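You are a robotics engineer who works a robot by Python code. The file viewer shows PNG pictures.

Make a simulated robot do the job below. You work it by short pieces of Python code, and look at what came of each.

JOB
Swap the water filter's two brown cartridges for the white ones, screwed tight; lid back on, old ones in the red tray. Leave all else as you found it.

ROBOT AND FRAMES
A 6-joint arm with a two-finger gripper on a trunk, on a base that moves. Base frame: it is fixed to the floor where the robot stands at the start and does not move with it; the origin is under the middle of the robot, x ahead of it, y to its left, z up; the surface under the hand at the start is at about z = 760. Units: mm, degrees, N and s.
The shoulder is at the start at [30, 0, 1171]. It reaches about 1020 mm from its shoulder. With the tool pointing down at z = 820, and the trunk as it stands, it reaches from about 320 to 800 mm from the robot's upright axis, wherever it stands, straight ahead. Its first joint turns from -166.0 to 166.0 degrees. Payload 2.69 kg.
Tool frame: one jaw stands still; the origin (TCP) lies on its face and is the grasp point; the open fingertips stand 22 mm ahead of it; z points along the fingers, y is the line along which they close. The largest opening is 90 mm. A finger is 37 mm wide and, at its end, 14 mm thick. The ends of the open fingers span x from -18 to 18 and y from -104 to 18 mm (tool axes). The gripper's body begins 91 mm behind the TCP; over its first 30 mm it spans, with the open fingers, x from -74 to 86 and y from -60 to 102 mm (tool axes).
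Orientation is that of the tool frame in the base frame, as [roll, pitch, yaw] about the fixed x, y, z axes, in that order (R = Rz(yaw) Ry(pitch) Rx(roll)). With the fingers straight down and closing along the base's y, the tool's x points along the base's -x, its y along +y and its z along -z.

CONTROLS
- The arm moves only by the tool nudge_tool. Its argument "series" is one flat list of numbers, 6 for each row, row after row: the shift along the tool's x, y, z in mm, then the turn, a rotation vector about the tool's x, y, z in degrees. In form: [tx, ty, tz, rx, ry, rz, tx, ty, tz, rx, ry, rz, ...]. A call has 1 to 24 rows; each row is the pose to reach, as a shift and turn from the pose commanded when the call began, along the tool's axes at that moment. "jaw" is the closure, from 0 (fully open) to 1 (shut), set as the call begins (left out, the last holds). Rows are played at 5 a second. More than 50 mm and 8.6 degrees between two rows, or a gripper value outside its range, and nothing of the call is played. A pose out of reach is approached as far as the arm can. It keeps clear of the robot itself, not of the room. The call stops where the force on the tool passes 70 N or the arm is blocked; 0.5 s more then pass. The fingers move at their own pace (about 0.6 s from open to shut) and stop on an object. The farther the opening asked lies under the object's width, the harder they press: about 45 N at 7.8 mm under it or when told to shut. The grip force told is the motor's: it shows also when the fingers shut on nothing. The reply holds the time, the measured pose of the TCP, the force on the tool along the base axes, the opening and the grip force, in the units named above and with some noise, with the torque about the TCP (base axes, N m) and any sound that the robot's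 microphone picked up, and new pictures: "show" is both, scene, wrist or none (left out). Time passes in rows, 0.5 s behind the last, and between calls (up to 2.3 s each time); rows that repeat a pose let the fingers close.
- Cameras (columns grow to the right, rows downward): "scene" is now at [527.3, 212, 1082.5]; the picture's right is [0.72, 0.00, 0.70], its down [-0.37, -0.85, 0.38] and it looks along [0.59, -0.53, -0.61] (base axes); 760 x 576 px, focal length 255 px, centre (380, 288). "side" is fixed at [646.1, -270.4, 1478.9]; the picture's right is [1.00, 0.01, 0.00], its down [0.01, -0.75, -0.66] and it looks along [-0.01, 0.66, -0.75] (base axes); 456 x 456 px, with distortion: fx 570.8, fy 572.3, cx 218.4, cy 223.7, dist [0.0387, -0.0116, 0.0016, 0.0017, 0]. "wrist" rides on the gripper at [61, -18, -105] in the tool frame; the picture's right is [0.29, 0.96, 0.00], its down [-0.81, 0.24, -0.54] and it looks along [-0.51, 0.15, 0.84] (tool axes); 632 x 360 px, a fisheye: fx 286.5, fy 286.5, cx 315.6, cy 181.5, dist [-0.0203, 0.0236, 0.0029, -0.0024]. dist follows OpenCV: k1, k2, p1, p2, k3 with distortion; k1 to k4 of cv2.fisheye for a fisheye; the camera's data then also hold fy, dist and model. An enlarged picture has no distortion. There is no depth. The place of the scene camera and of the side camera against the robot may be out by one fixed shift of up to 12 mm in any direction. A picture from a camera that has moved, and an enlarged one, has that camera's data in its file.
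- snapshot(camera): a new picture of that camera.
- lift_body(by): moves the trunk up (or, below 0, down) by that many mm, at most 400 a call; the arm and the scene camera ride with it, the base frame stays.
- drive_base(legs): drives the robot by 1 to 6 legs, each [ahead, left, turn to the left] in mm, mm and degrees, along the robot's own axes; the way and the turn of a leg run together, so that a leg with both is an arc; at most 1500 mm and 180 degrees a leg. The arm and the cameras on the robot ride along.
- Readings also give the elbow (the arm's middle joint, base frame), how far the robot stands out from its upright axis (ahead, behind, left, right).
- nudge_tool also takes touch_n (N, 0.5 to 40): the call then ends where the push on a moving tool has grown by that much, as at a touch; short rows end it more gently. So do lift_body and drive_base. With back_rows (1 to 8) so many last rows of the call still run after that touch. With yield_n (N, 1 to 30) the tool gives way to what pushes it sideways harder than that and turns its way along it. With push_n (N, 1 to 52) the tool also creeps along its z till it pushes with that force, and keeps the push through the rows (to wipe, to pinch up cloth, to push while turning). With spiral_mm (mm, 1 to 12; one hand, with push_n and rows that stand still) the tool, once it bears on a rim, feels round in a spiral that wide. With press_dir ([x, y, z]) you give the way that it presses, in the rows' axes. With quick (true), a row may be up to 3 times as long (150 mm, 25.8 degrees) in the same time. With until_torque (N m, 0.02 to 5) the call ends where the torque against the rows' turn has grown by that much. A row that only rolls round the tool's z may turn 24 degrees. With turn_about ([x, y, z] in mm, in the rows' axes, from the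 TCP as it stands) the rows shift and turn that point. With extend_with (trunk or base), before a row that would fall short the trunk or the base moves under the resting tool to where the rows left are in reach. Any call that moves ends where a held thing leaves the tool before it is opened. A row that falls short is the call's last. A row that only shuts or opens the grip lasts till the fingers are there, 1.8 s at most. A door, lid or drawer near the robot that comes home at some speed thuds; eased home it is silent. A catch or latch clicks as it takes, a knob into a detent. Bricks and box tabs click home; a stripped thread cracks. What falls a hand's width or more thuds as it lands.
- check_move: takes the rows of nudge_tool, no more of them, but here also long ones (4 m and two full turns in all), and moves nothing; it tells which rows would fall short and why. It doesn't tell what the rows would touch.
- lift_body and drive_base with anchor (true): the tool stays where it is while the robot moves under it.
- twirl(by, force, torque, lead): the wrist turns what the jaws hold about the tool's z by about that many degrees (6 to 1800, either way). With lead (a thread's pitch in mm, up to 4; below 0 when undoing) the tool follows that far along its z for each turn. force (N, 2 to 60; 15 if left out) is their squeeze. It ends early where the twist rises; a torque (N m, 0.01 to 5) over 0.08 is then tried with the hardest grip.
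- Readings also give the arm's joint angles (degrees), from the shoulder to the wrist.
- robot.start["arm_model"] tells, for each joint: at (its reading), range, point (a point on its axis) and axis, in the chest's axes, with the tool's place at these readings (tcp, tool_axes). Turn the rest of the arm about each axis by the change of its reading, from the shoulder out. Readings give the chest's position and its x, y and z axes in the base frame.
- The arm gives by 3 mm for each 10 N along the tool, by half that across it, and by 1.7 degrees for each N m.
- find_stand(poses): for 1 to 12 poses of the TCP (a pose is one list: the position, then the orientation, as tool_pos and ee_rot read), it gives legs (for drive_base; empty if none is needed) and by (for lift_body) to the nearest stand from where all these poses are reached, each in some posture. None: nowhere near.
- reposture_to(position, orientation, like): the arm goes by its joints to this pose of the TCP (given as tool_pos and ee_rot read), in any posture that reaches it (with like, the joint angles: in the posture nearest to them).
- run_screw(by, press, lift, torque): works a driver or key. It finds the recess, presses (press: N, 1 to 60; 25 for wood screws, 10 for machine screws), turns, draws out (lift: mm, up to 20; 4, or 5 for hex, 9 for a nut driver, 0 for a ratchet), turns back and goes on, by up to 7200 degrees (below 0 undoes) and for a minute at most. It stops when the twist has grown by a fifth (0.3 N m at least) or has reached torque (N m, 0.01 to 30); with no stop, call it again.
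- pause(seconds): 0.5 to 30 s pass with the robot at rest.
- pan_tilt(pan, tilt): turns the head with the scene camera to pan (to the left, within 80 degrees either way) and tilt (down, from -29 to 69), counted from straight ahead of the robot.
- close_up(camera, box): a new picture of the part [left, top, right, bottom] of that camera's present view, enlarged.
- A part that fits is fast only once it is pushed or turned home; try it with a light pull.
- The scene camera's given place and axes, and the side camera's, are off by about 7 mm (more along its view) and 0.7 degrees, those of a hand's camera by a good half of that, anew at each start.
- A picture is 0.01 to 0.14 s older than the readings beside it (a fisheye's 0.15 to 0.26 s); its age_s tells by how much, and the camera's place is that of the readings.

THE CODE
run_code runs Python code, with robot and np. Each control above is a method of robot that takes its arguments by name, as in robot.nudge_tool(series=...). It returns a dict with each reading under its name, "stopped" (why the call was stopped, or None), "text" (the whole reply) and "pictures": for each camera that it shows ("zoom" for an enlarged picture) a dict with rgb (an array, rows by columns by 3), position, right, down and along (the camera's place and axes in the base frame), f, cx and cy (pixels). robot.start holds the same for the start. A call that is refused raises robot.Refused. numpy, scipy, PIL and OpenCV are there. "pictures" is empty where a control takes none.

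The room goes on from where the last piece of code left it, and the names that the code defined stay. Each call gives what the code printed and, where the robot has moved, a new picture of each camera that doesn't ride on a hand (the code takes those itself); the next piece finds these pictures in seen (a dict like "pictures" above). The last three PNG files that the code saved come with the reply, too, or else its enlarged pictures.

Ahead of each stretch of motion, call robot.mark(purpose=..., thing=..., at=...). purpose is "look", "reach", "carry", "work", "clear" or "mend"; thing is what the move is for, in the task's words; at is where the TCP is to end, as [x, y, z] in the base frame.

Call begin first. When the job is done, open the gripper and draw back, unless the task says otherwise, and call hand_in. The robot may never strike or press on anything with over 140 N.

Request:
begin()

```text
The code runs in /workdir/runs/start0.
time: 0.0
tool_pos: [452.7, 159.6, 996.5]
ee_rot: [-179.9, -0.1, -180.0]
contact_force: [-0.2, 0.0, 0.3]
wrist_torque: [0.01, 0.01, 0.0]
grip_width: 89.8
finger_force: 0.0
joint angles: [-20.7, 24.7, 0.0, 121.1, -0.1, 34.2, 20.7]
elbow: [220.3, 71.8, 1521.7]
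trunk travel left (down, up): [-240.0, 300.0]
robot x, y, heading: [-5.3, 0.4, -0.3]
stands out: [547.0, 270.0, 273.0, 270.0]
chest position: [1.7, 0.9, 1170.5]
chest axes: [[1.0, 0.0, -0.0026], [0.0, 1.0, -0.0008], [0.0026, 0.0008, 1.0]]
head pan, tilt: [-44.2, 32.0]
at 0 s; pictures: scene, side
```

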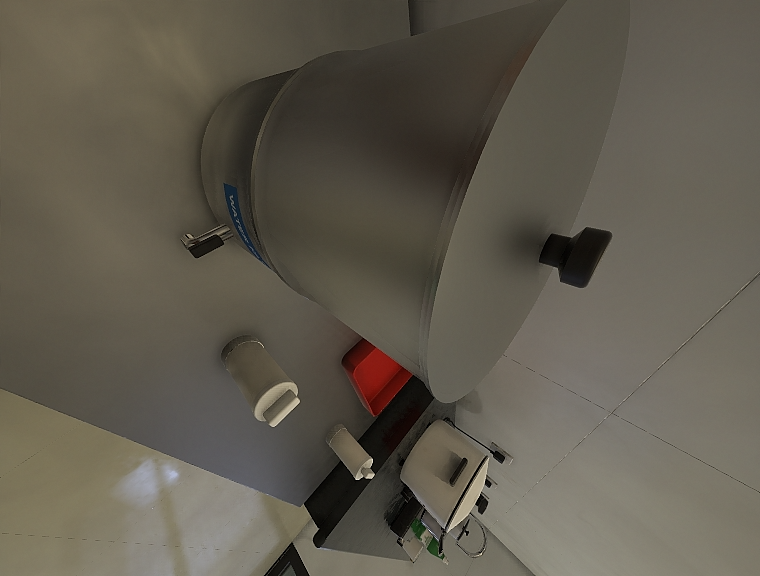

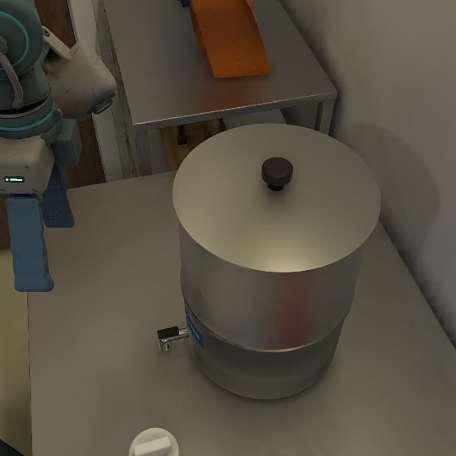

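```python
import json, numpy as np
from PIL import Image
s=robot.start
for k,v in s.items():
    if k not in('pictures',): print(k, v if k!='text' else '')
for c,p in s['pictures'].items():
    print(c,{k:(v if k!='rgb' else v.shape) for k,v in p.items()})
r=robot.snapshot(camera='wrist')
p=r['pictures']['wrist']
print({k:(v if k!='rgb' else v.shape) for k,v in p.items()})
Image.fromarray(p['rgb']).resize((1264,720),Image.LANCZOS).save('w.png')
Image.fromarray(s['pictures']['scene']['rgb']).resize((1520,1152),Image.LANCZOS).save('s.png')
Image.fromarray(s['pictures']['side']['rgb']).resize((1368,1368),Image.LANCZOS).save('d.png')
```

```text
stopped None
text 
time 0.0
tool_pos [452.7, 159.6, 996.5]
ee_rot [-179.9, -0.1, -180.0]
contact_force [-0.2, 0.0, 0.3]
wrist_torque [0.01, 0.01, 0.0]
grip_width 89.8
finger_force 0.0
joint angles [-20.7, 24.7, 0.0, 121.1, -0.1, 34.2, 20.7]
elbow [220.3, 71.8, 1521.7]
trunk travel left (down, up) [-240.0, 300.0]
robot x, y, heading [-5.3, 0.4, -0.3]
stands out [547.0, 270.0, 273.0, 270.0]
chest position [1.7, 0.9, 1170.5]
chest axes [[1.0, 0.0, -0.0026], [0.0, 1.0, -0.0008], [0.0026, 0.0008, 1.0]]
head pan, tilt [-44.2, 32.0]
arm_model {'at': [-20.66, 24.69, 0.0, 121.06, -0.06, 34.17, 20.7], 'range': [[-164.0, 164.0], [-84.0, 118.0], [0.0, 0.0], [2.0, 147.0], [-164.0, 164.0], [-115.0, 115.0], [-172.0, 172.0]], 'point': [[27.4, -0.8, -172.4], [27.0, -0.9, 0.7], [74.3, 16.9, 111.4], [218.2, 71.2, 353.3], [312.1, 106.6, 276.8], [446.7, 157.3, 66.8], [447.0, 157.4, -3.2]], 'axis': [[0.0026, 0.0008, -1.0], [-0.3528, 0.9357, -0.0002], [0.0, 0.0, 0.0], [-0.3528, 0.9357, -0.0002], [0.5288, 0.1993, -0.825], [-0.3536, 0.9354, -0.0007], [0.0042, 0.0008, -1.0]], 'slides': [False, False, False, False, False, False, False], 'tcp': [447.7, 157.5,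 -171.2], 'tool_axes': [[-1.0, -0.0002, -0.0042], [-0.0002, 1.0, 0.0008], [0.0042, 0.0008, -1.0]]}
scene {'position': array([ 527.3,  212. , 1082.5]), 'right': array([7.17e-01, 7.00e-04, 6.97e-01]), 'down': array([-0.3694, -0.8476,  0.3809]), 'along': array([ 0.5911, -0.5306, -0.6075]), 'f': 254.7, 'cx': 380.0, 'cy': 288.0, 'age_s': 0.107, 'rgb': (576, 760, 3)}
wrist {'position': array([ 392. ,  140.7, 1101.4]), 'right': array([-2.874e-01,  9.578e-01,  7.000e-04]), 'down': array([0.8092, 0.2424, 0.5352]), 'along': array([ 0.5125,  0.1544, -0.8447]), 'f': 286.5, 'cx': 315.6, 'cy': 181.5, 'fy': 286.5, 'dist': array([-0.0203,  0.0236,  0.0029, -0.0024]), 'model': 'fisheye', 'age_s': 0.169, 'rgb': (360, 632, 3)}
side {'position': array([ 646.1, -270.4, 1478.9]), 'right': array([1.    , 0.0084, 0.    ]), 'down': array([ 0.0063, -0.7522, -0.6589]), 'along': array([-0.0055,  0.6588, -0.7523]), 'f': 570.8, 'cx': 218.4, 'cy': 223.7, 'fy': 572.3, 'dist': array([ 0.0387, -0.0116,  0.0016,  0.0017,  0.    ]), 'model': 'radial', 'age_s': 0.124, 'rgb': (456, 456, 3)}
{'position': array([ 392. ,  140.7, 1101.4]), 'right': array([-2.874e-01,  9.578e-01,  7.000e-04]), 'down': array([0.8092, 0.2424, 0.5352]), 'along': array([ 0.5125,  0.1544, -0.8447]), 'f': 286.5, 'cx': 315.6, 'cy': 181.5, 'fy': 286.5, 'dist': array([-0.0203,  0.0236,  0.0029, -0.0024]), 'model': 'fisheye', 'age_s': 0.169, 'rgb': (360, 632, 3)}
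at 0 s; pictures: w.png, s.png, d.png
```

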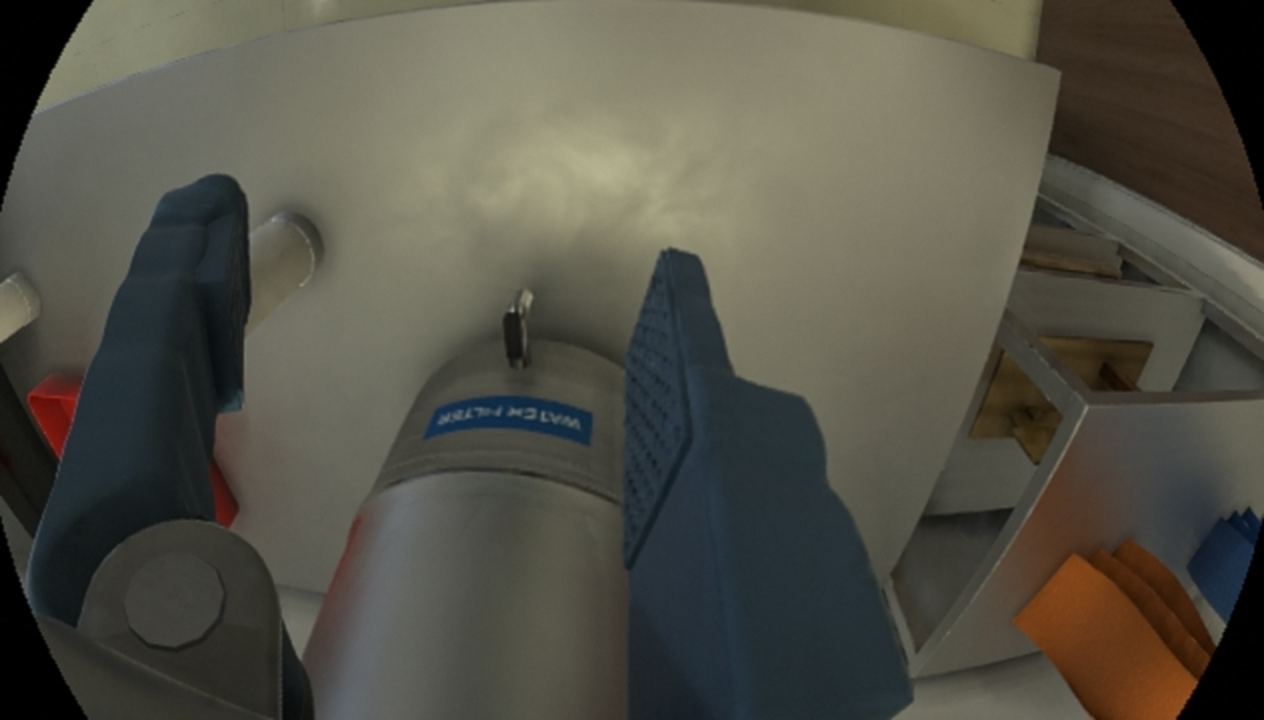

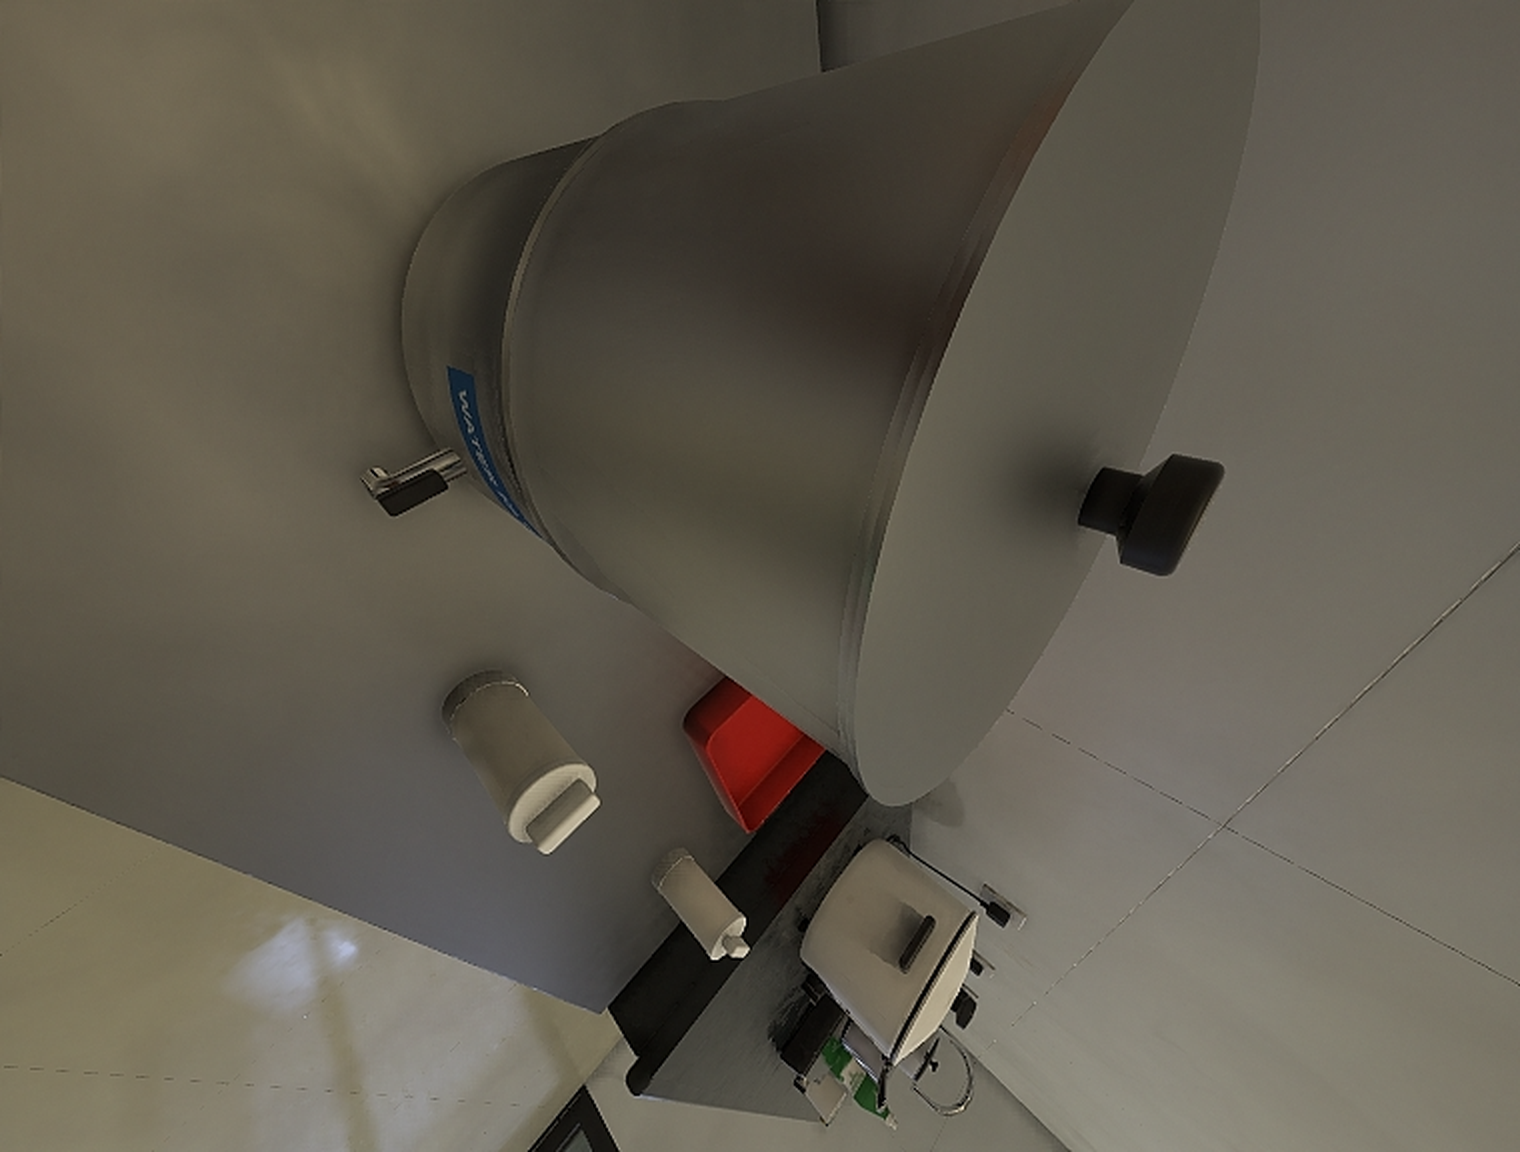

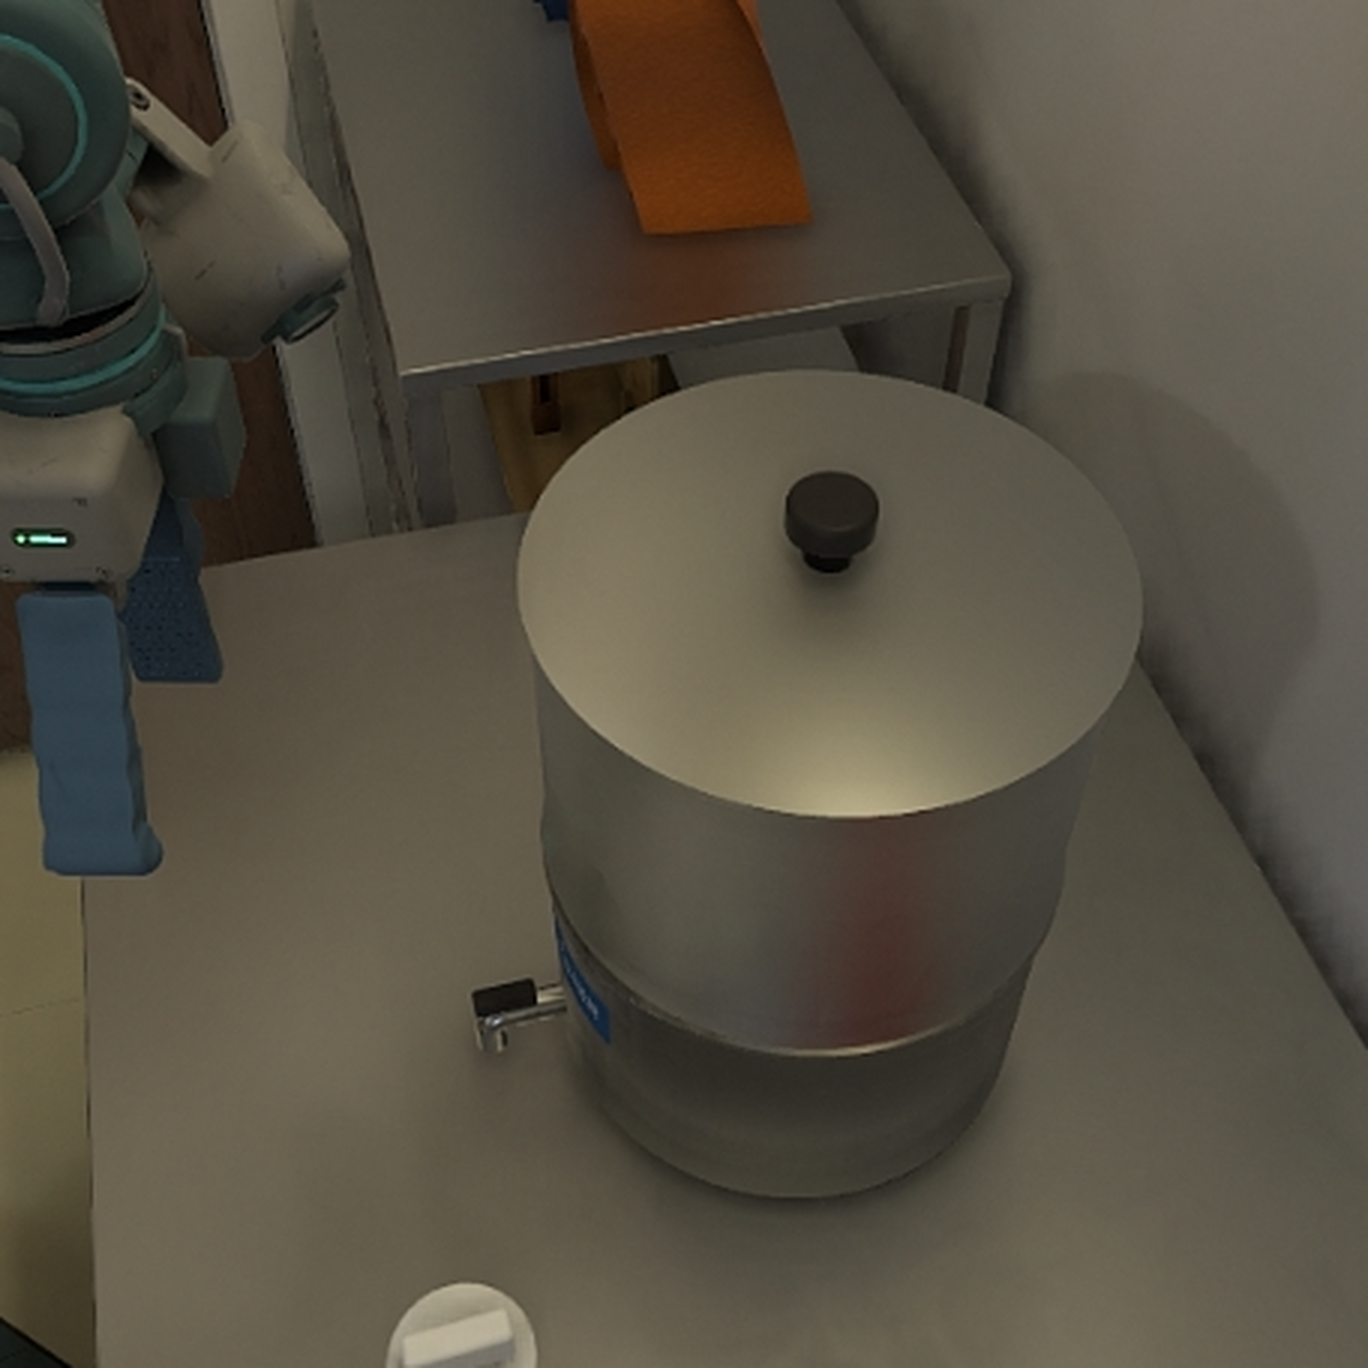

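```python
import cv2
from scipy.spatial.transform import Rotation as Rot
from scipy.optimize import least_squares
np.set_printoptions(precision=2,suppress=True,linewidth=150)
def Rc(p): return np.array([p['right'],p['down'],p['along']])
def K(p): return np.array([[p['f'],0,p['cx']],[0,p.get('fy',p['f']),p['cy']],[0,0,1.]])
def ray(p,u,v):
    pt=np.array([[[u,v]]],float)
    if p.get('model')=='fisheye': n=cv2.fisheye.undistortPoints(pt,K(p),np.array(p['dist'],float))[0,0]
    elif p.get('dist') is not None: n=cv2.undistortPoints(pt,K(p),np.array(p['dist'],float))[0,0]
    else: n=np.array([(u-p['cx'])/p['f'],(v-p['cy'])/p.get('fy',p['f'])])
    d=Rc(p).T@np.array([n[0],n[1],1]); return np.array(p['position'],float),d/np.linalg.norm(d)
def proj(p,X):
    X=np.atleast_2d(np.array(X,float)); c=(X-p['position'])@Rc(p).T
    if p.get('model')=='fisheye':
        r=np.hypot(c[:,0],c[:,1]); th=np.arctan2(r,c[:,2]); k=p['dist']
        td=th*(1+k[0]*th**2+k[1]*th**4+k[2]*th**6+k[3]*th**8)
        return np.c_[p['cx']+p['f']*td*c[:,0]/r,p['cy']+p['fy']*td*c[:,1]/r]
    d=np.array(p['dist'],float) if p.get('dist') is not None else np.zeros(5)
    return cv2.projectPoints(c.reshape(-1,1,3),np.zeros(3),np.zeros(3),K(p),d)[0].reshape(-1,2)
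def onz(p,u,v,z):
    o,d=ray(p,u,v); return o+d*(z-o[2])/d[2]
def tri(*obs):
    A=np.zeros((3,3));b=np.zeros(3);rs=[ray(*o) for o in obs]
    for o,d in rs:
        M=np.eye(3)-np.outer(d,d);A+=M;b+=M@o
    X=np.linalg.solve(A,b)
    return X,[round(float(np.linalg.norm(np.cross(X-o,d))),1) for o,d in rs]
def zoom(cam,box,name):
    p=robot.close_up(camera=cam,box=box)['pictures']['zoom']; Image.fromarray(p['rgb']).save(name); return p
S0=s['pictures']['scene'];D0=s['pictures']['side'];W0=s['pictures']['wrist']
print('knob top',tri((S0,1198/2,520/2),(D0,832/3,499/3)))
print('tap',tri((S0,375/2,475/2),(D0,492/3,1045/3),(W0,525/2,295/2)))
print('cart1 tab',tri((S0,571/2,826/2),(D0,458/3,1335/3)))
z1=zoom('scene',[200,315,330,445],'z1.png')
z2=zoom('scene',[300,400,400,500],'z2.png')
z3=zoom('scene',[320,310,450,440],'z3.png')
print({k:(v if k!='rgb' else v.shape) for k,v in z1.items()})
```

```text
knob top (array([ 701.45,  153.69, 1078.16]), [3.6, 3.6])
tap (array([563.08, 119.95, 770.3 ]), [4.5, 4.6, 0.6])
cart1 tab (array([572.54, -54.98, 890.16]), [4.7, 4.7])
{'position': array([ 527.3,  212. , 1082.5]), 'right': array([0.72, 0.  , 0.7 ]), 'down': array([-0.37, -0.85,  0.38]), 'along': array([ 0.59, -0.53, -0.61]), 'f': 1128.5, 'cx': 889.5, 'cy': -119.6, 'age_s': 0.107, 'rgb': (576, 760, 3)}
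at 0 s; pictures: z1.png, z2.png, z3.png
```

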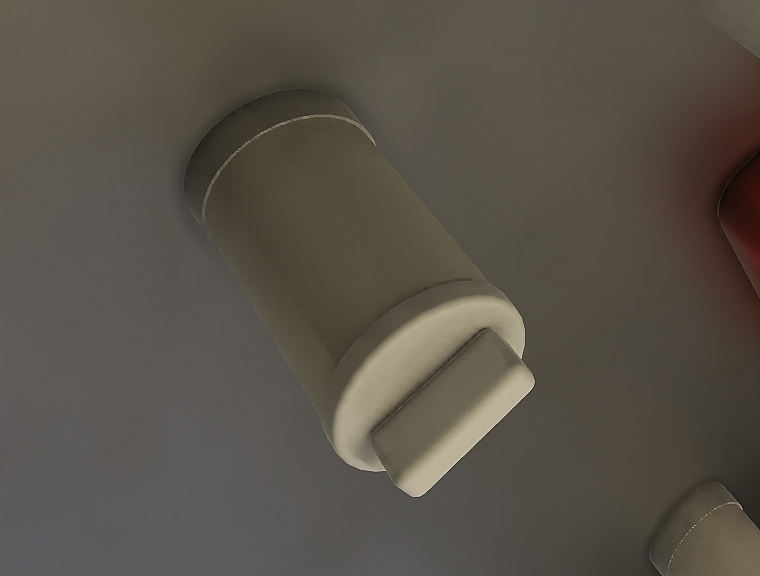

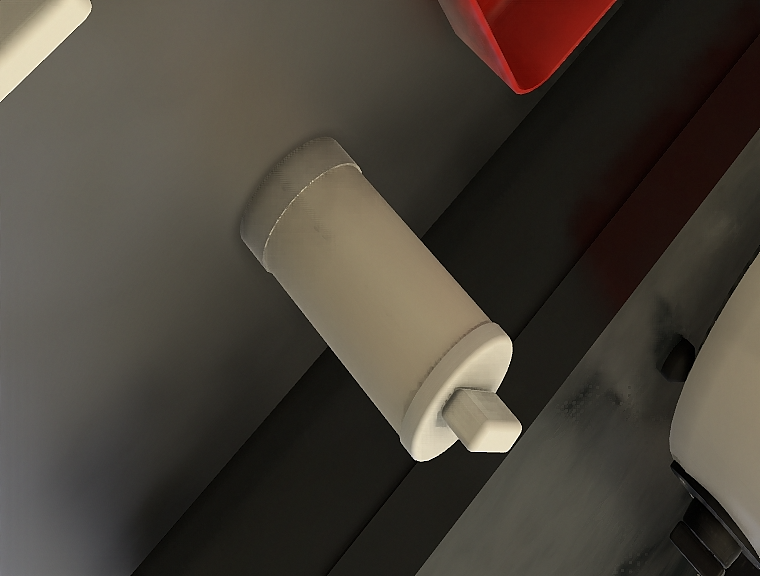

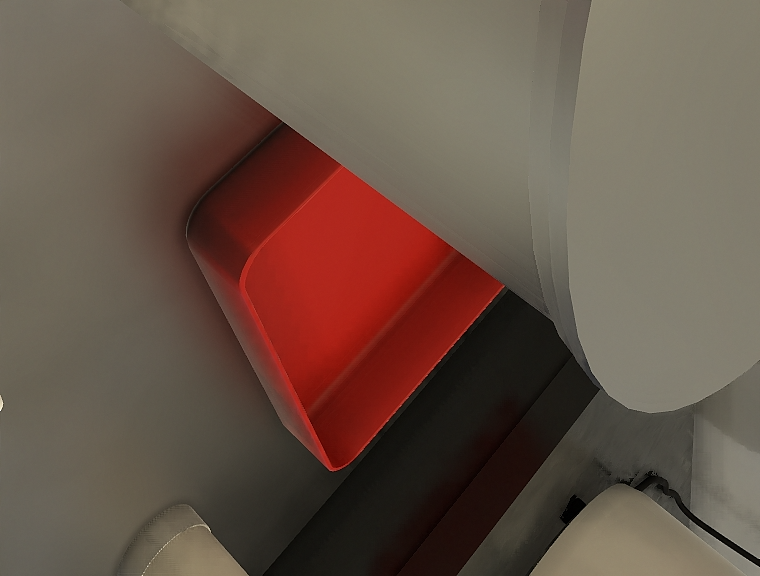

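```python
z4=zoom('scene',[520,205,630,315],'z4.png')
z5=zoom('side',[237,135,317,215],'z5.png')
z6=zoom('side',[115,376,195,456],'z6.png')
print(z5['rgb'].shape)
```

```text
(456, 456, 3)
at 0 s; pictures: z4.png, z5.png, z6.png
```

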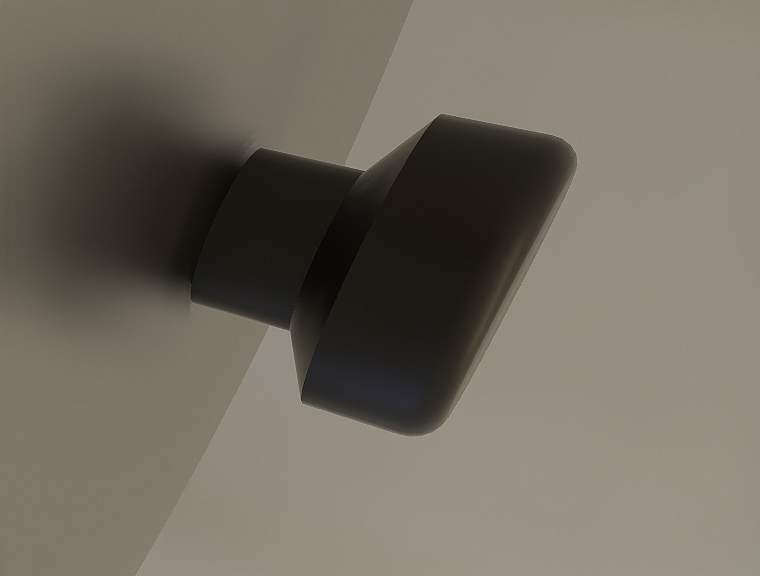

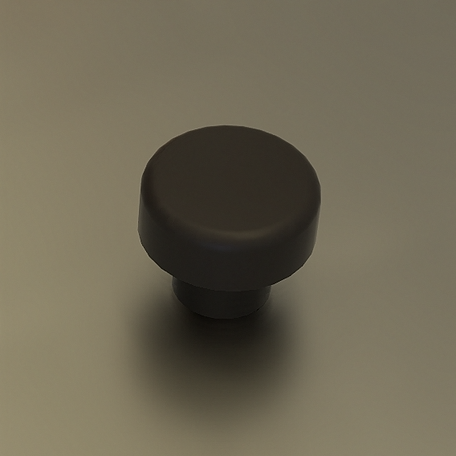

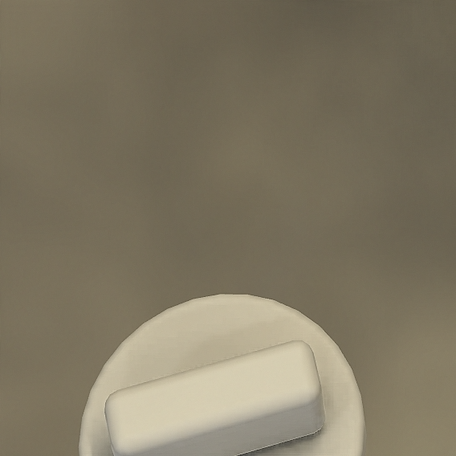

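```python
z7=zoom('wrist',[100,90,190,170],'z7.png')
z8=zoom('wrist',[0,110,130,280],'z8.png')
z9=zoom('wrist',[215,130,305,210],'z9.png')
for z in (z7,z8,z9): print({k:(v if k!='rgb' else v.shape) for k,v in z.items()})
```

```text
{'position': array([ 392. ,  140.7, 1101.4]), 'right': array([-0.29,  0.96,  0.  ]), 'down': array([0.81, 0.24, 0.54]), 'along': array([ 0.51,  0.15, -0.84]), 'f': 1227.3, 'cx': 1209.7, 'cy': 599.2, 'age_s': 0.169, 'rgb': (632, 632, 3)}
{'position': array([ 392. ,  140.7, 1101.4]), 'right': array([-0.29,  0.96,  0.  ]), 'down': array([0.81, 0.24, 0.54]), 'along': array([ 0.51,  0.15, -0.84]), 'f': 243.3, 'cx': 521.6, 'cy': 110.1, 'age_s': 0.169, 'rgb': (632, 632, 3)}
{'position': array([ 392. ,  140.7, 1101.4]), 'right': array([-0.29,  0.96,  0.  ]), 'down': array([0.81, 0.24, 0.54]), 'along': array([ 0.51,  0.15, -0.84]), 'f': 1888.0, 'cx': 701.6, 'cy': 396.6, 'age_s': 0.169, 'rgb': (632, 632, 3)}
at 0 s; pictures: z7.png, z8.png, z9.png
```

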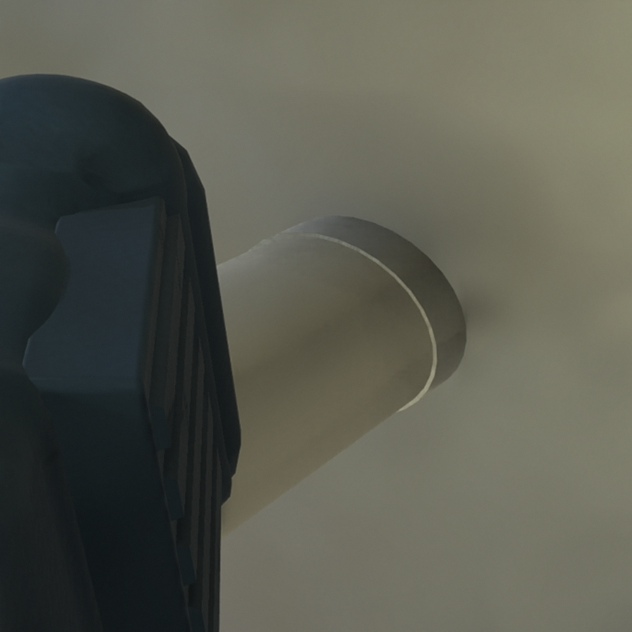

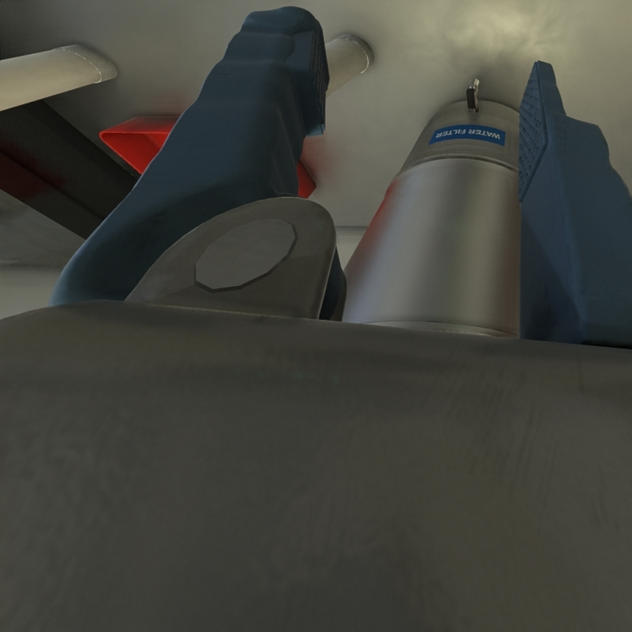

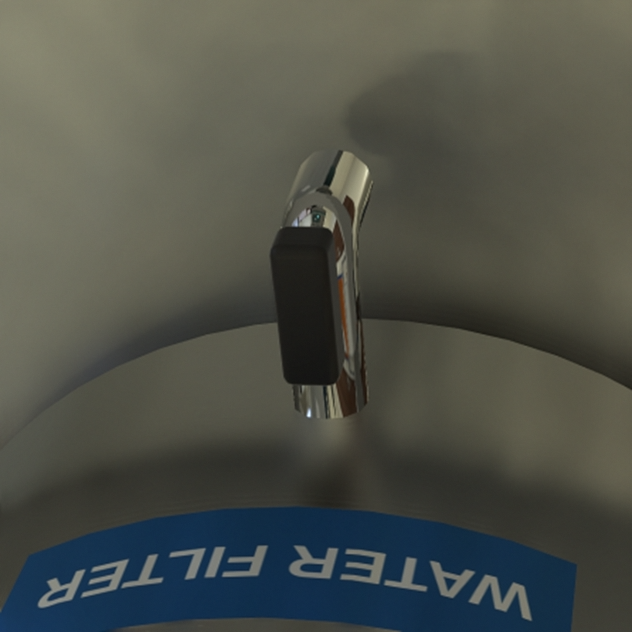

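```python
def corr(p,c):
    q=dict(p); R=Rot.from_rotvec(np.radians(c[3:6])).as_matrix()
    q['position']=np.array(p['position'])+c[:3]
    for k in('right','down','along'): q[k]=R@np.array(p[k])
    return q
def circ_res(p,pts,cx,cy,z,r):
    t=np.linspace(0,2*np.pi,721); P=proj(p,np.c_[cx+r*np.cos(t),cy+r*np.sin(t),np.full_like(t,z)])
    out=[]
    a=P[:-1];d=P[1:]-a;L=(d**2).sum(1)+1e-12
    for q in np.array(pts,float):
        s_=np.clip(((q-a)*d).sum(1)/L,0,1); e=q-a-s_[:,None]*d; i=np.argmin((e**2).sum(1))
        out.append(np.sign(d[i,0]*e[i,1]-d[i,1]*e[i,0])*np.linalg.norm(e[i]))
    return np.array(out)
A=lambda l,k=1: np.array(l,float)/k-(0.5-0.5/k)
lidS=A([(1133,0),(1048,130),(990,240),(930,380),(885,530),(860,650),(855,720),(868,785),(895,805),(945,780),(1008,708),(1090,578),(1160,432),(1220,255),(1260,60)],2)
lidD=A([(517,580),(560,470),(680,392),(810,369),(950,392),(1080,480),(1143,600),(1100,725),(1000,793),(865,818),(700,785),(580,703)],3)
baseS=A([(402,320),(412,250),(440,205),(415,405),(436,445)],2)
baseD=A([(800,1197),(700,1177),(620,1120),(900,1177),(960,1130)],3)
baseW=[(100,378),(200,334),(280,319),(400,319),(500,337),(600,375)]
def res(x,show=False):
    cs,cd,cw=x[0:6],x[6:12],x[12:18]
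    fx,fy,zt,zl,rl,rb,zk,c1x,c1y,c1r,c1h,c1t,rk,rc=x[18:]
    S=corr(S0,cs);D=corr(D0,cd);W=corr(W0,cw)
    o={}
    o['prior']=np.r_[cs[:3]/7,cs[3:]/.5,cd[:3]/7,cd[3:]/.5,cw[:3]/2.5,cw[3:]/.3,(zt-760)/5]
    o['lidS']=circ_res(S,lidS,fx,fy,zl,rl);o['lidD']=circ_res(D,lidD,fx,fy,zl,rl)
    o['bS']=circ_res(S,baseS,fx,fy,zt,rb);o['bD']=circ_res(D,baseD,fx,fy,zt,rb);o['bW']=circ_res(corr(z9,cw),baseW,fx,fy,zt,rb)/4
    o['kS']=(proj(corr(z4,cs),[fx,fy,zk])[0]-[517,297])/6;o['kD']=(proj(corr(z5,cd),[fx,fy,zk])[0]-[231,181])/4
    o['kr']=circ_res(corr(z5,cd),[(140,200),(321,200)],fx,fy,zk-4,rk)/4
    o['cS']=circ_res(corr(z1,cs),[(185,180),(205,143),(250,105),(300,90),(335,97)],c1x,c1y,zt,c1r)/3
    o['cW']=circ_res(corr(z7,cw),[(335,216),(390,231),(435,268),(466,330),(455,368)],c1x,c1y,zt,c1r)/3
    o['ctS']=(proj(corr(z1,cs),[c1x,c1y,c1t])[0]-[470,431])/4
    o['ctD']=(proj(corr(z6,cd),[c1x,c1y,c1t])[0]-[211,393])/4
    o['capS']=circ_res(corr(z1,cs),[(333,430),(365,363),(420,315),(480,293),(524,325),(360,469)],c1x,c1y,c1h,rc)/5
    o['capD']=circ_res(corr(z6,cd),[(80,440),(110,355),(160,312),(225,294),(300,315),(350,375)],c1x,c1y,c1h,rc)/5
    def tr(*ob):
        X,_=tri(*ob); return np.concatenate([proj(p,X)[0]-[u,v] for p,u,v in ob])
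    o['l1']=tr((S,223.7,183.3),(W,295.5,201));o['l2']=tr((S,236.3,186.3),(W,295,222))
    o['l3']=tr((D,203,347.5),(W,218,203.3))
    if show:
        for k,v in o.items(): print(k,v)
    return np.concatenate(list(o.values()))
x0=np.r_[np.zeros(18),701,154,760,1045,110,105,1078,572,-55,28,870,890,16,27]
f=least_squares(res,x0,loss='soft_l1',diff_step=None,x_scale=1.0); res(f.x,True)
print(f.x[:18].reshape(3,6)); print(dict(zip('fx,fy,zt,zl,rl,rb,zk,c1x,c1y,c1r,c1h,c1t,rk,rc'.split(','),f.x[18:].round(1))))
cs,cd,cw=f.x[0:6],f.x[6:12],f.x[12:18]
```

```text
prior [ 0.37  0.53  0.44  0.25 -0.61 -0.09 -0.16  0.51  0.8  -1.27  0.41  0.33 -0.07 -0.35 -0.53  0.07  0.62 -0.2   0.21]
lidS [-0.14 -0.55  0.39  1.3  -0.03 -0.04 -0.23 -0.86  0.1   0.03 -0.05  1.11  1.79  0.09 -0.79]
lidD [ 1.34  0.56 -0.25  0.06  0.02 -2.05  0.67  1.77  1.35  0.19 -1.7  -2.41]
bS [-0.93  0.85  0.43  0.75  0.92]
bD [-0.35 -0.48 -0.92  0.58 -0.24]
bW [-0.46  0.33  0.19 -0.2  -0.32 -0.67]
kS [-0.1  -0.27]
kD [ 0.53 -0.17]
kr [ 0.31 -0.31]
cS [ 0.67  0.07  0.46  0.54 -0.34]
cW [-0.5   0.07 -0.13  0.36 -1.13]
ctS [-0.36  0.27]
ctD [-0.09  0.05]
capS [-0.11 -0.38  0.04  0.78  0.37  0.35]
capD [ 0.06  0.11 -0.06 -0.18 -0.39 -0.18]
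l1 [-1.13 -1.1  -0.86  0.33]
l2 [-0.17 -0.19 -0.14  0.07]
l3 [-0.58  0.85  0.53  0.88]
[[ 2.58  3.71  3.08  0.13 -0.31 -0.05]
 [-1.13  3.58  5.62 -0.64  0.2   0.17]
 [-0.17 -0.87 -1.33  0.02  0.19 -0.06]]
{'fx': np.float64(699.2), 'fy': np.float64(155.9), 'zt': np.float64(761.0), 'zl': np.float64(1048.4), 'rl': np.float64(108.3), 'rb': np.float64(105.5), 'zk': np.float64(1080.6), 'c1x': np.float64(571.9), 'c1y': np.float64(-56.0), 'c1r': np.float64(27.1), 'c1h': np.float64(869.5), 'c1t': np.float64(889.0), 'rk': np.float64(16.2), 'rc': np.float64(25.8)}
at 0 s; pictures: none, as the robot has not moved
```

```python
S=corr(S0,cs);D=corr(D0,cd);W=corr(W0,cw)
Z1,Z2,Z3,Z4=[corr(z,cs) for z in(z1,z2,z3,z4)]
def fitc(p,pts,z,r,x0):
    f=least_squares(lambda x:circ_res(p,pts,x[0],x[1],z,r),x0); return f.x,np.abs(f.fun).max()
print('c2 base',fitc(Z2,[(240,228),(252,195),(285,158),(320,138),(334,140)],761,27.1,[620,-300]))
print('c2 tab top',onz(Z2,497,437,889))
print('c2 tab corners',[onz(Z2,*q,888) for q in[(470,450),(488,421),(522,424),(506,452)]])
print('c1 tab corners',[onz(Z1,*q,888) for q in[(396,480),(519,362),(536,381),(416,498)]])
print('c1 tab corners',[onz(corr(z6,cd),*q,888) for q in[(105,392),(308,338),(320,398),(114,455)]])
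print('tray base',[onz(Z3,*q,761) for q in[(188,232),(200,200),(281,123),(285,428)]])
for h in (800,810,820,830):print(h,'tray rim',[onz(Z3,*q,h)[:2] for q in[(242,282),(258,245),(342,166),(335,470),(505,288)]], [onz(W,*q,h)[:2] for q in [(14,198),(118,255),(115,263)]])
print('table front',[onz(S,*q,761)[:2] for q in[(0,389),(150,447),(302,507)]],[onz(W,*q,761)[:2] for q in[(18,57),(250,2),(530,35),(445,288)]],[onz(D,*q,761)[:2] for q in[(28,300),(32,450),(68,189),(174,171),(381,222),(455,348)]])
print('table right',[onz(S,*q,761)[:2] for q in[(305,503),(375,416),(411,377)]])
# knob profile
def atplane(p,u,v,c):
    o,d=ray(p,u,v); t=((np.array(c)-o[:2])@d[:2])/(d[:2]@d[:2]); X=o+t*d; return np.hypot(*(X[:2]-c)).round(1),X[2].round(1)
print([atplane(Z4,*q,[699.2,155.9]) for q in[(260,149),(191,300),(364,171),(290,330),(440,114),(302,402),(555,135),(410,435)]])
print([atplane(Z1,*q,[571.9,-56]) for q in[(205,228),(376,145),(322,420),(487,283)]])
```

```text
c2 base (array([ 683.6 , -386.64]), np.float64(17.26492352770253))
c2 tab top [ 692.18 -425.79  889.  ]
c2 tab corners [array([ 679.79, -416.17,  888.  ]), array([ 689.05, -409.04,  888.  ]), array([ 705.91, -440.82,  888.  ]), array([ 697.18, -449.21,  888.  ])]
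c1 tab corners [array([553.28, -56.31, 888.  ]), array([588.72, -45.29, 888.  ]), array([591.58, -56.29, 888.  ]), array([555.81, -67.41, 888.  ])]
c1 tab corners [array([552.63, -55.7 , 888.  ]), array([588.71, -45.56, 888.  ]), array([591.61, -56.39, 888.  ]), array([555.44, -66.83, 888.  ])]
tray base [array([ 734.04, -204.11,  761.  ]), array([ 742.69, -188.95,  761.  ]), array([ 794.61, -173.75,  761.  ]), array([ 785.8 , -415.92,  761.  ])]
800 tray rim [array([ 735.05, -206.9 ]), array([ 745.67, -190.7 ]), array([ 799.09, -178.46]), array([ 790.44, -419.29]), array([ 944.84, -391.84])] [array([ 798.16, -416.18]), array([ 839.09, -119.61]), array([ 870.91, -134.14])]
810 tray rim [array([ 727.87, -192.1 ]), array([ 738.12, -176.46]), array([ 789.66, -164.66]), array([ 781.32, -397.05]), array([ 930.31, -370.56])] [array([ 784.62, -397.65]), array([ 824.19, -110.97]), array([ 854.95, -125.01])]
820 tray rim [array([ 720.68, -177.3 ]), array([ 730.56, -162.23]), array([ 780.23, -150.85]), array([ 772.19, -374.82]), array([ 915.78, -349.29])] [array([ 771.08, -379.12]), array([ 809.28, -102.32]), array([ 838.98, -115.88])]
830 tray rim [array([ 713.5, -162.5]), array([ 723., -148.]), array([ 770.81, -137.05]), array([ 763.07, -352.58]), array([ 901.25, -328.02])] [array([ 757.54, -360.59]), array([794.38, -93.67]), array([ 823.02, -106.75])]
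table front [array([396.33,  28.96]), array([ 438.46, -126.65]), array([ 566.22, -608.03])] [array([ 501.62, -350.18]), array([387.56,  61.86]), array([287.83, 413.36]), array([777.92, 549.38])] [array([352.24, 200.89]), array([408.09, -17.15]), array([369.66, 430.92]), array([553.44, 477.54]), array([905.81, 358.82]), array([967.34, 128.34])]
table right [array([ 575.76, -603.17]), array([ 826.62, -506.26]), array([ 990.03, -474.72])]
[(np.float64(8.3), np.float64(1054.0)), (np.float64(9.4), np.float64(1053.8)), (np.float64(8.4), np.float64(1063.9)), (np.float64(9.5), np.float64(1064.0)), (np.float64(15.4), np.float64(1068.0)), (np.float64(16.5), np.float64(1068.1)), (np.float64(15.5), np.float64(1077.5)), (np.float64(16.3), np.float64(1078.1))]
[(np.float64(25.9), np.float64(769.3)), (np.float64(25.2), np.float64(780.6)), (np.float64(25.3), np.float64(858.2)), (np.float64(24.8), np.float64(855.3))]
at 0 s; pictures: none, as the robot has not moved
```

```python
print('c2 base',fitc(Z2,[(240,228),(252,195),(285,158),(320,138),(334,140)],761,27.1,[692,-426]))
zz=zoom('side',[0,0,170,170],'z1.png')
st={'r':robot.start}
def pose(r=None):
    r=r or st['r']; return np.array(r['tool_pos'],float),Rot.from_euler('xyz',r['ee_rot'],degrees=True).as_matrix()
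def Rdown(a):  # a: turn about base z from the start orientation
    return Rot.from_euler('z',a,degrees=True).as_matrix()@np.diag([-1.,1,-1])
def eul(R): return Rot.from_matrix(R).as_euler('xyz',degrees=True).tolist()
def rows(wps,P0=None,R0=None):
    if P0 is None: P0,R0=pose()
    out=[]
    for P,R in wps: out+=list(R0.T@(np.array(P,float)-P0))+list(Rot.from_matrix(R0.T@R).as_rotvec(degrees=True))
    return [float(v) for v in out]
r=robot.check_move(series=rows([([452,160,1130],Rdown(0)),([699,172,1130],Rdown(0)),([699,172,1080],Rdown(0)),([699,172,1200],Rdown(0)),([745,172,1200],Rdown(0)),([845,-288,1000],Rdown(0)),([845,-288,900],Rdown(0))]))
print(r['text'])
ps=[[699,172,1080],[745,172,1210],[699,210,1210],[699,172,1000],[845,-288,890],[692,-426,890],[572,-56,890],[456,322,795]]
print(robot.find_stand(poses=[p+eul(Rdown(0)) for p in ps])['text'])
```

```text
c2 base (array([ 689.98, -423.86]), np.float64(1.5362429195179161))
would fall short: row 6, 7 (row 6: the arm is stretched; short by 245.0 mm and 0.0 degrees; no clear posture reaches the last pose from here; it does with the base 200.0 mm ahead and 0.0 to the left; with extend_with the robot looks for a place from which the rows are in reach)
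legs: [[150.0, -225.0, 0.0]]
by: 100.0
at 0 s; pictures: scene, side, z1.png
```

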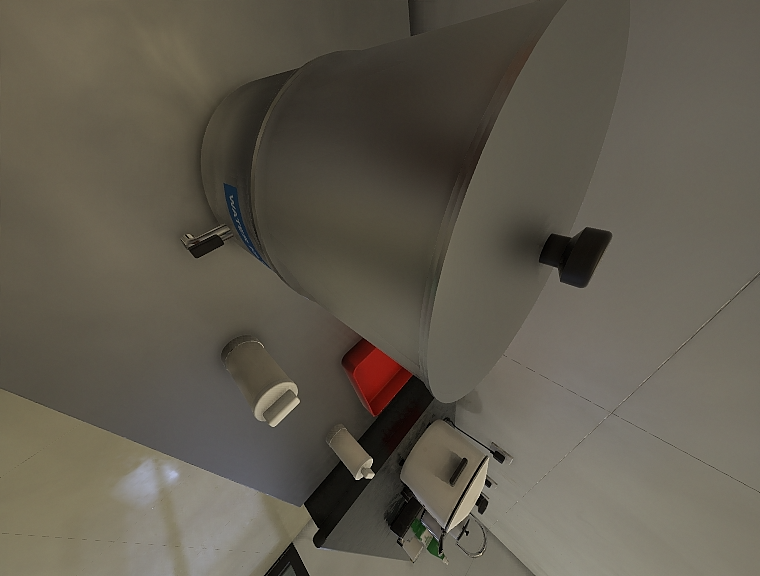

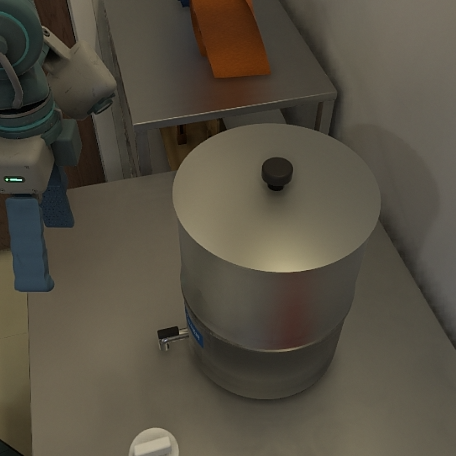

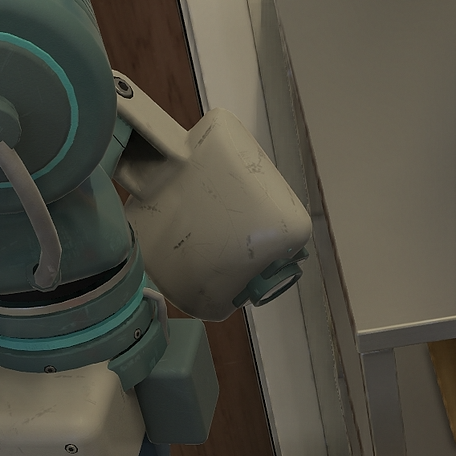

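```python
def rep(r):
    st['r']=r
    print('t',r['time'],'pos',r['tool_pos'],'rot',r['ee_rot'],'F',r['contact_force'],'T',r['wrist_torque'],'w',r['grip_width'],'gf',r['finger_force'],'J',r['joint angles'],'stop',r['stopped'])
    return r
robot.mark(purpose='reach',thing='water filter lid',at=[520,60,1096])
r=rep(robot.lift_body(by=100))
r=rep(robot.drive_base(legs=[[96,-230,15.7]]))
print(r['text'])
S1=r['pictures']['scene'];print({k:(v if k!='rgb' else v.shape) for k,v in S1.items()})
W1=robot.snapshot(camera='wrist')['pictures']['wrist']
Image.fromarray(W1['rgb']).resize((1264,720),Image.LANCZOS).save('w.png')
```

```text
t 1.8 pos [453.2, 158.3, 1094.9] rot [-179.8, -0.1, -180.0] F [0.7, -0.7, -0.8] T [0.02, 0.0, -0.01] w 89.8 gf 0.0 J [-20.7, 24.8, 0.0, 121.1, -0.1, 34.1, 20.7] stop None
t 4.0 pos [518.7, 63.9, 1095.9] rot [-179.9, -0.1, -163.9] F [0.2, 1.0, -0.3] T [-0.03, 0.01, -0.01] w 89.8 gf 0.0 J [-20.7, 24.7, 0.0, 121.0, -0.1, 34.2, 20.7] stop None
time: 4.0
tool_pos: [518.7, 63.9, 1095.9]
ee_rot: [-179.9, -0.1, -163.9]
contact_force: [0.2, 1.0, -0.3]
wrist_torque: [-0.03, 0.01, -0.01]
grip_width: 89.8
finger_force: 0.0
joint angles: [-20.7, 24.7, 0.0, 121.0, -0.1, 34.2, 20.7]
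elbow: [319.9, -84.5, 1623.3]
trunk travel left (down, up): [-340.0, 200.0]
robot x, y, heading: [126.1, -212.9, 15.9]
stands out: [547.0, 270.0, 273.0, 270.0]
chest position: [130.5, -213.4, 1270.4]
chest axes: [[0.9607, 0.2777, -0.0028], [-0.2777, 0.9607, -0.0007], [0.0025, 0.0014, 1.0]]
head pan, tilt: [-44.2, 32.0]
{'position': array([ 575.8,  135.1, 1181.9]), 'right': array([0.69, 0.2 , 0.7 ]), 'down': array([-0.12, -0.92,  0.38]), 'along': array([ 0.71, -0.35, -0.61]), 'f': 254.7, 'cx': 380.0, 'cy': 288.0, 'age_s': 0.117, 'rgb': (576, 760, 3)}
at 4 s; pictures: scene, side, w.png
```

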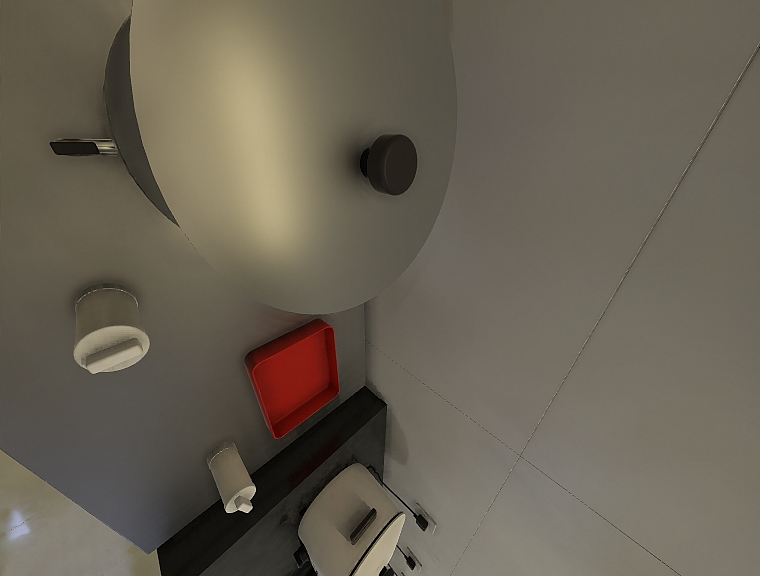

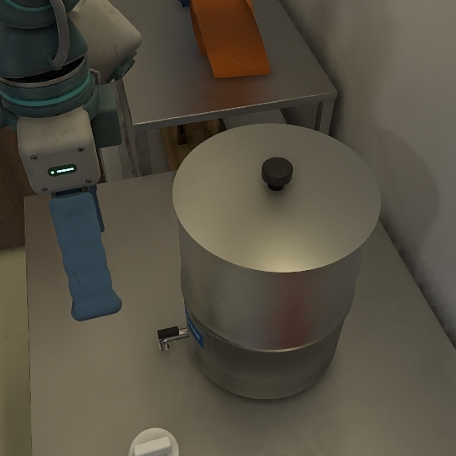

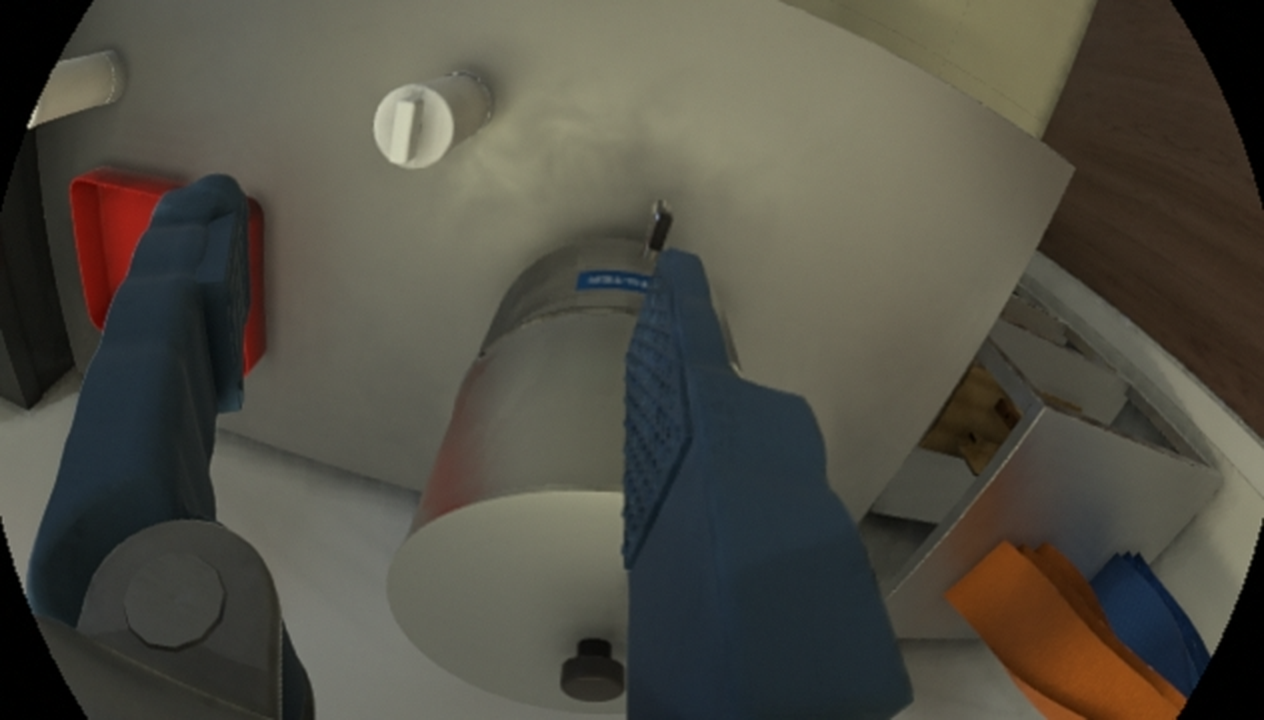

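```python
y1=zoom('scene',[55,275,170,385],'z1.png')
y2=zoom('scene',[185,430,280,525],'z2.png')
y3=zoom('scene',[225,310,365,450],'z3.png')
```

```text
at 4 s; pictures: z1.png, z2.png, z3.png
```

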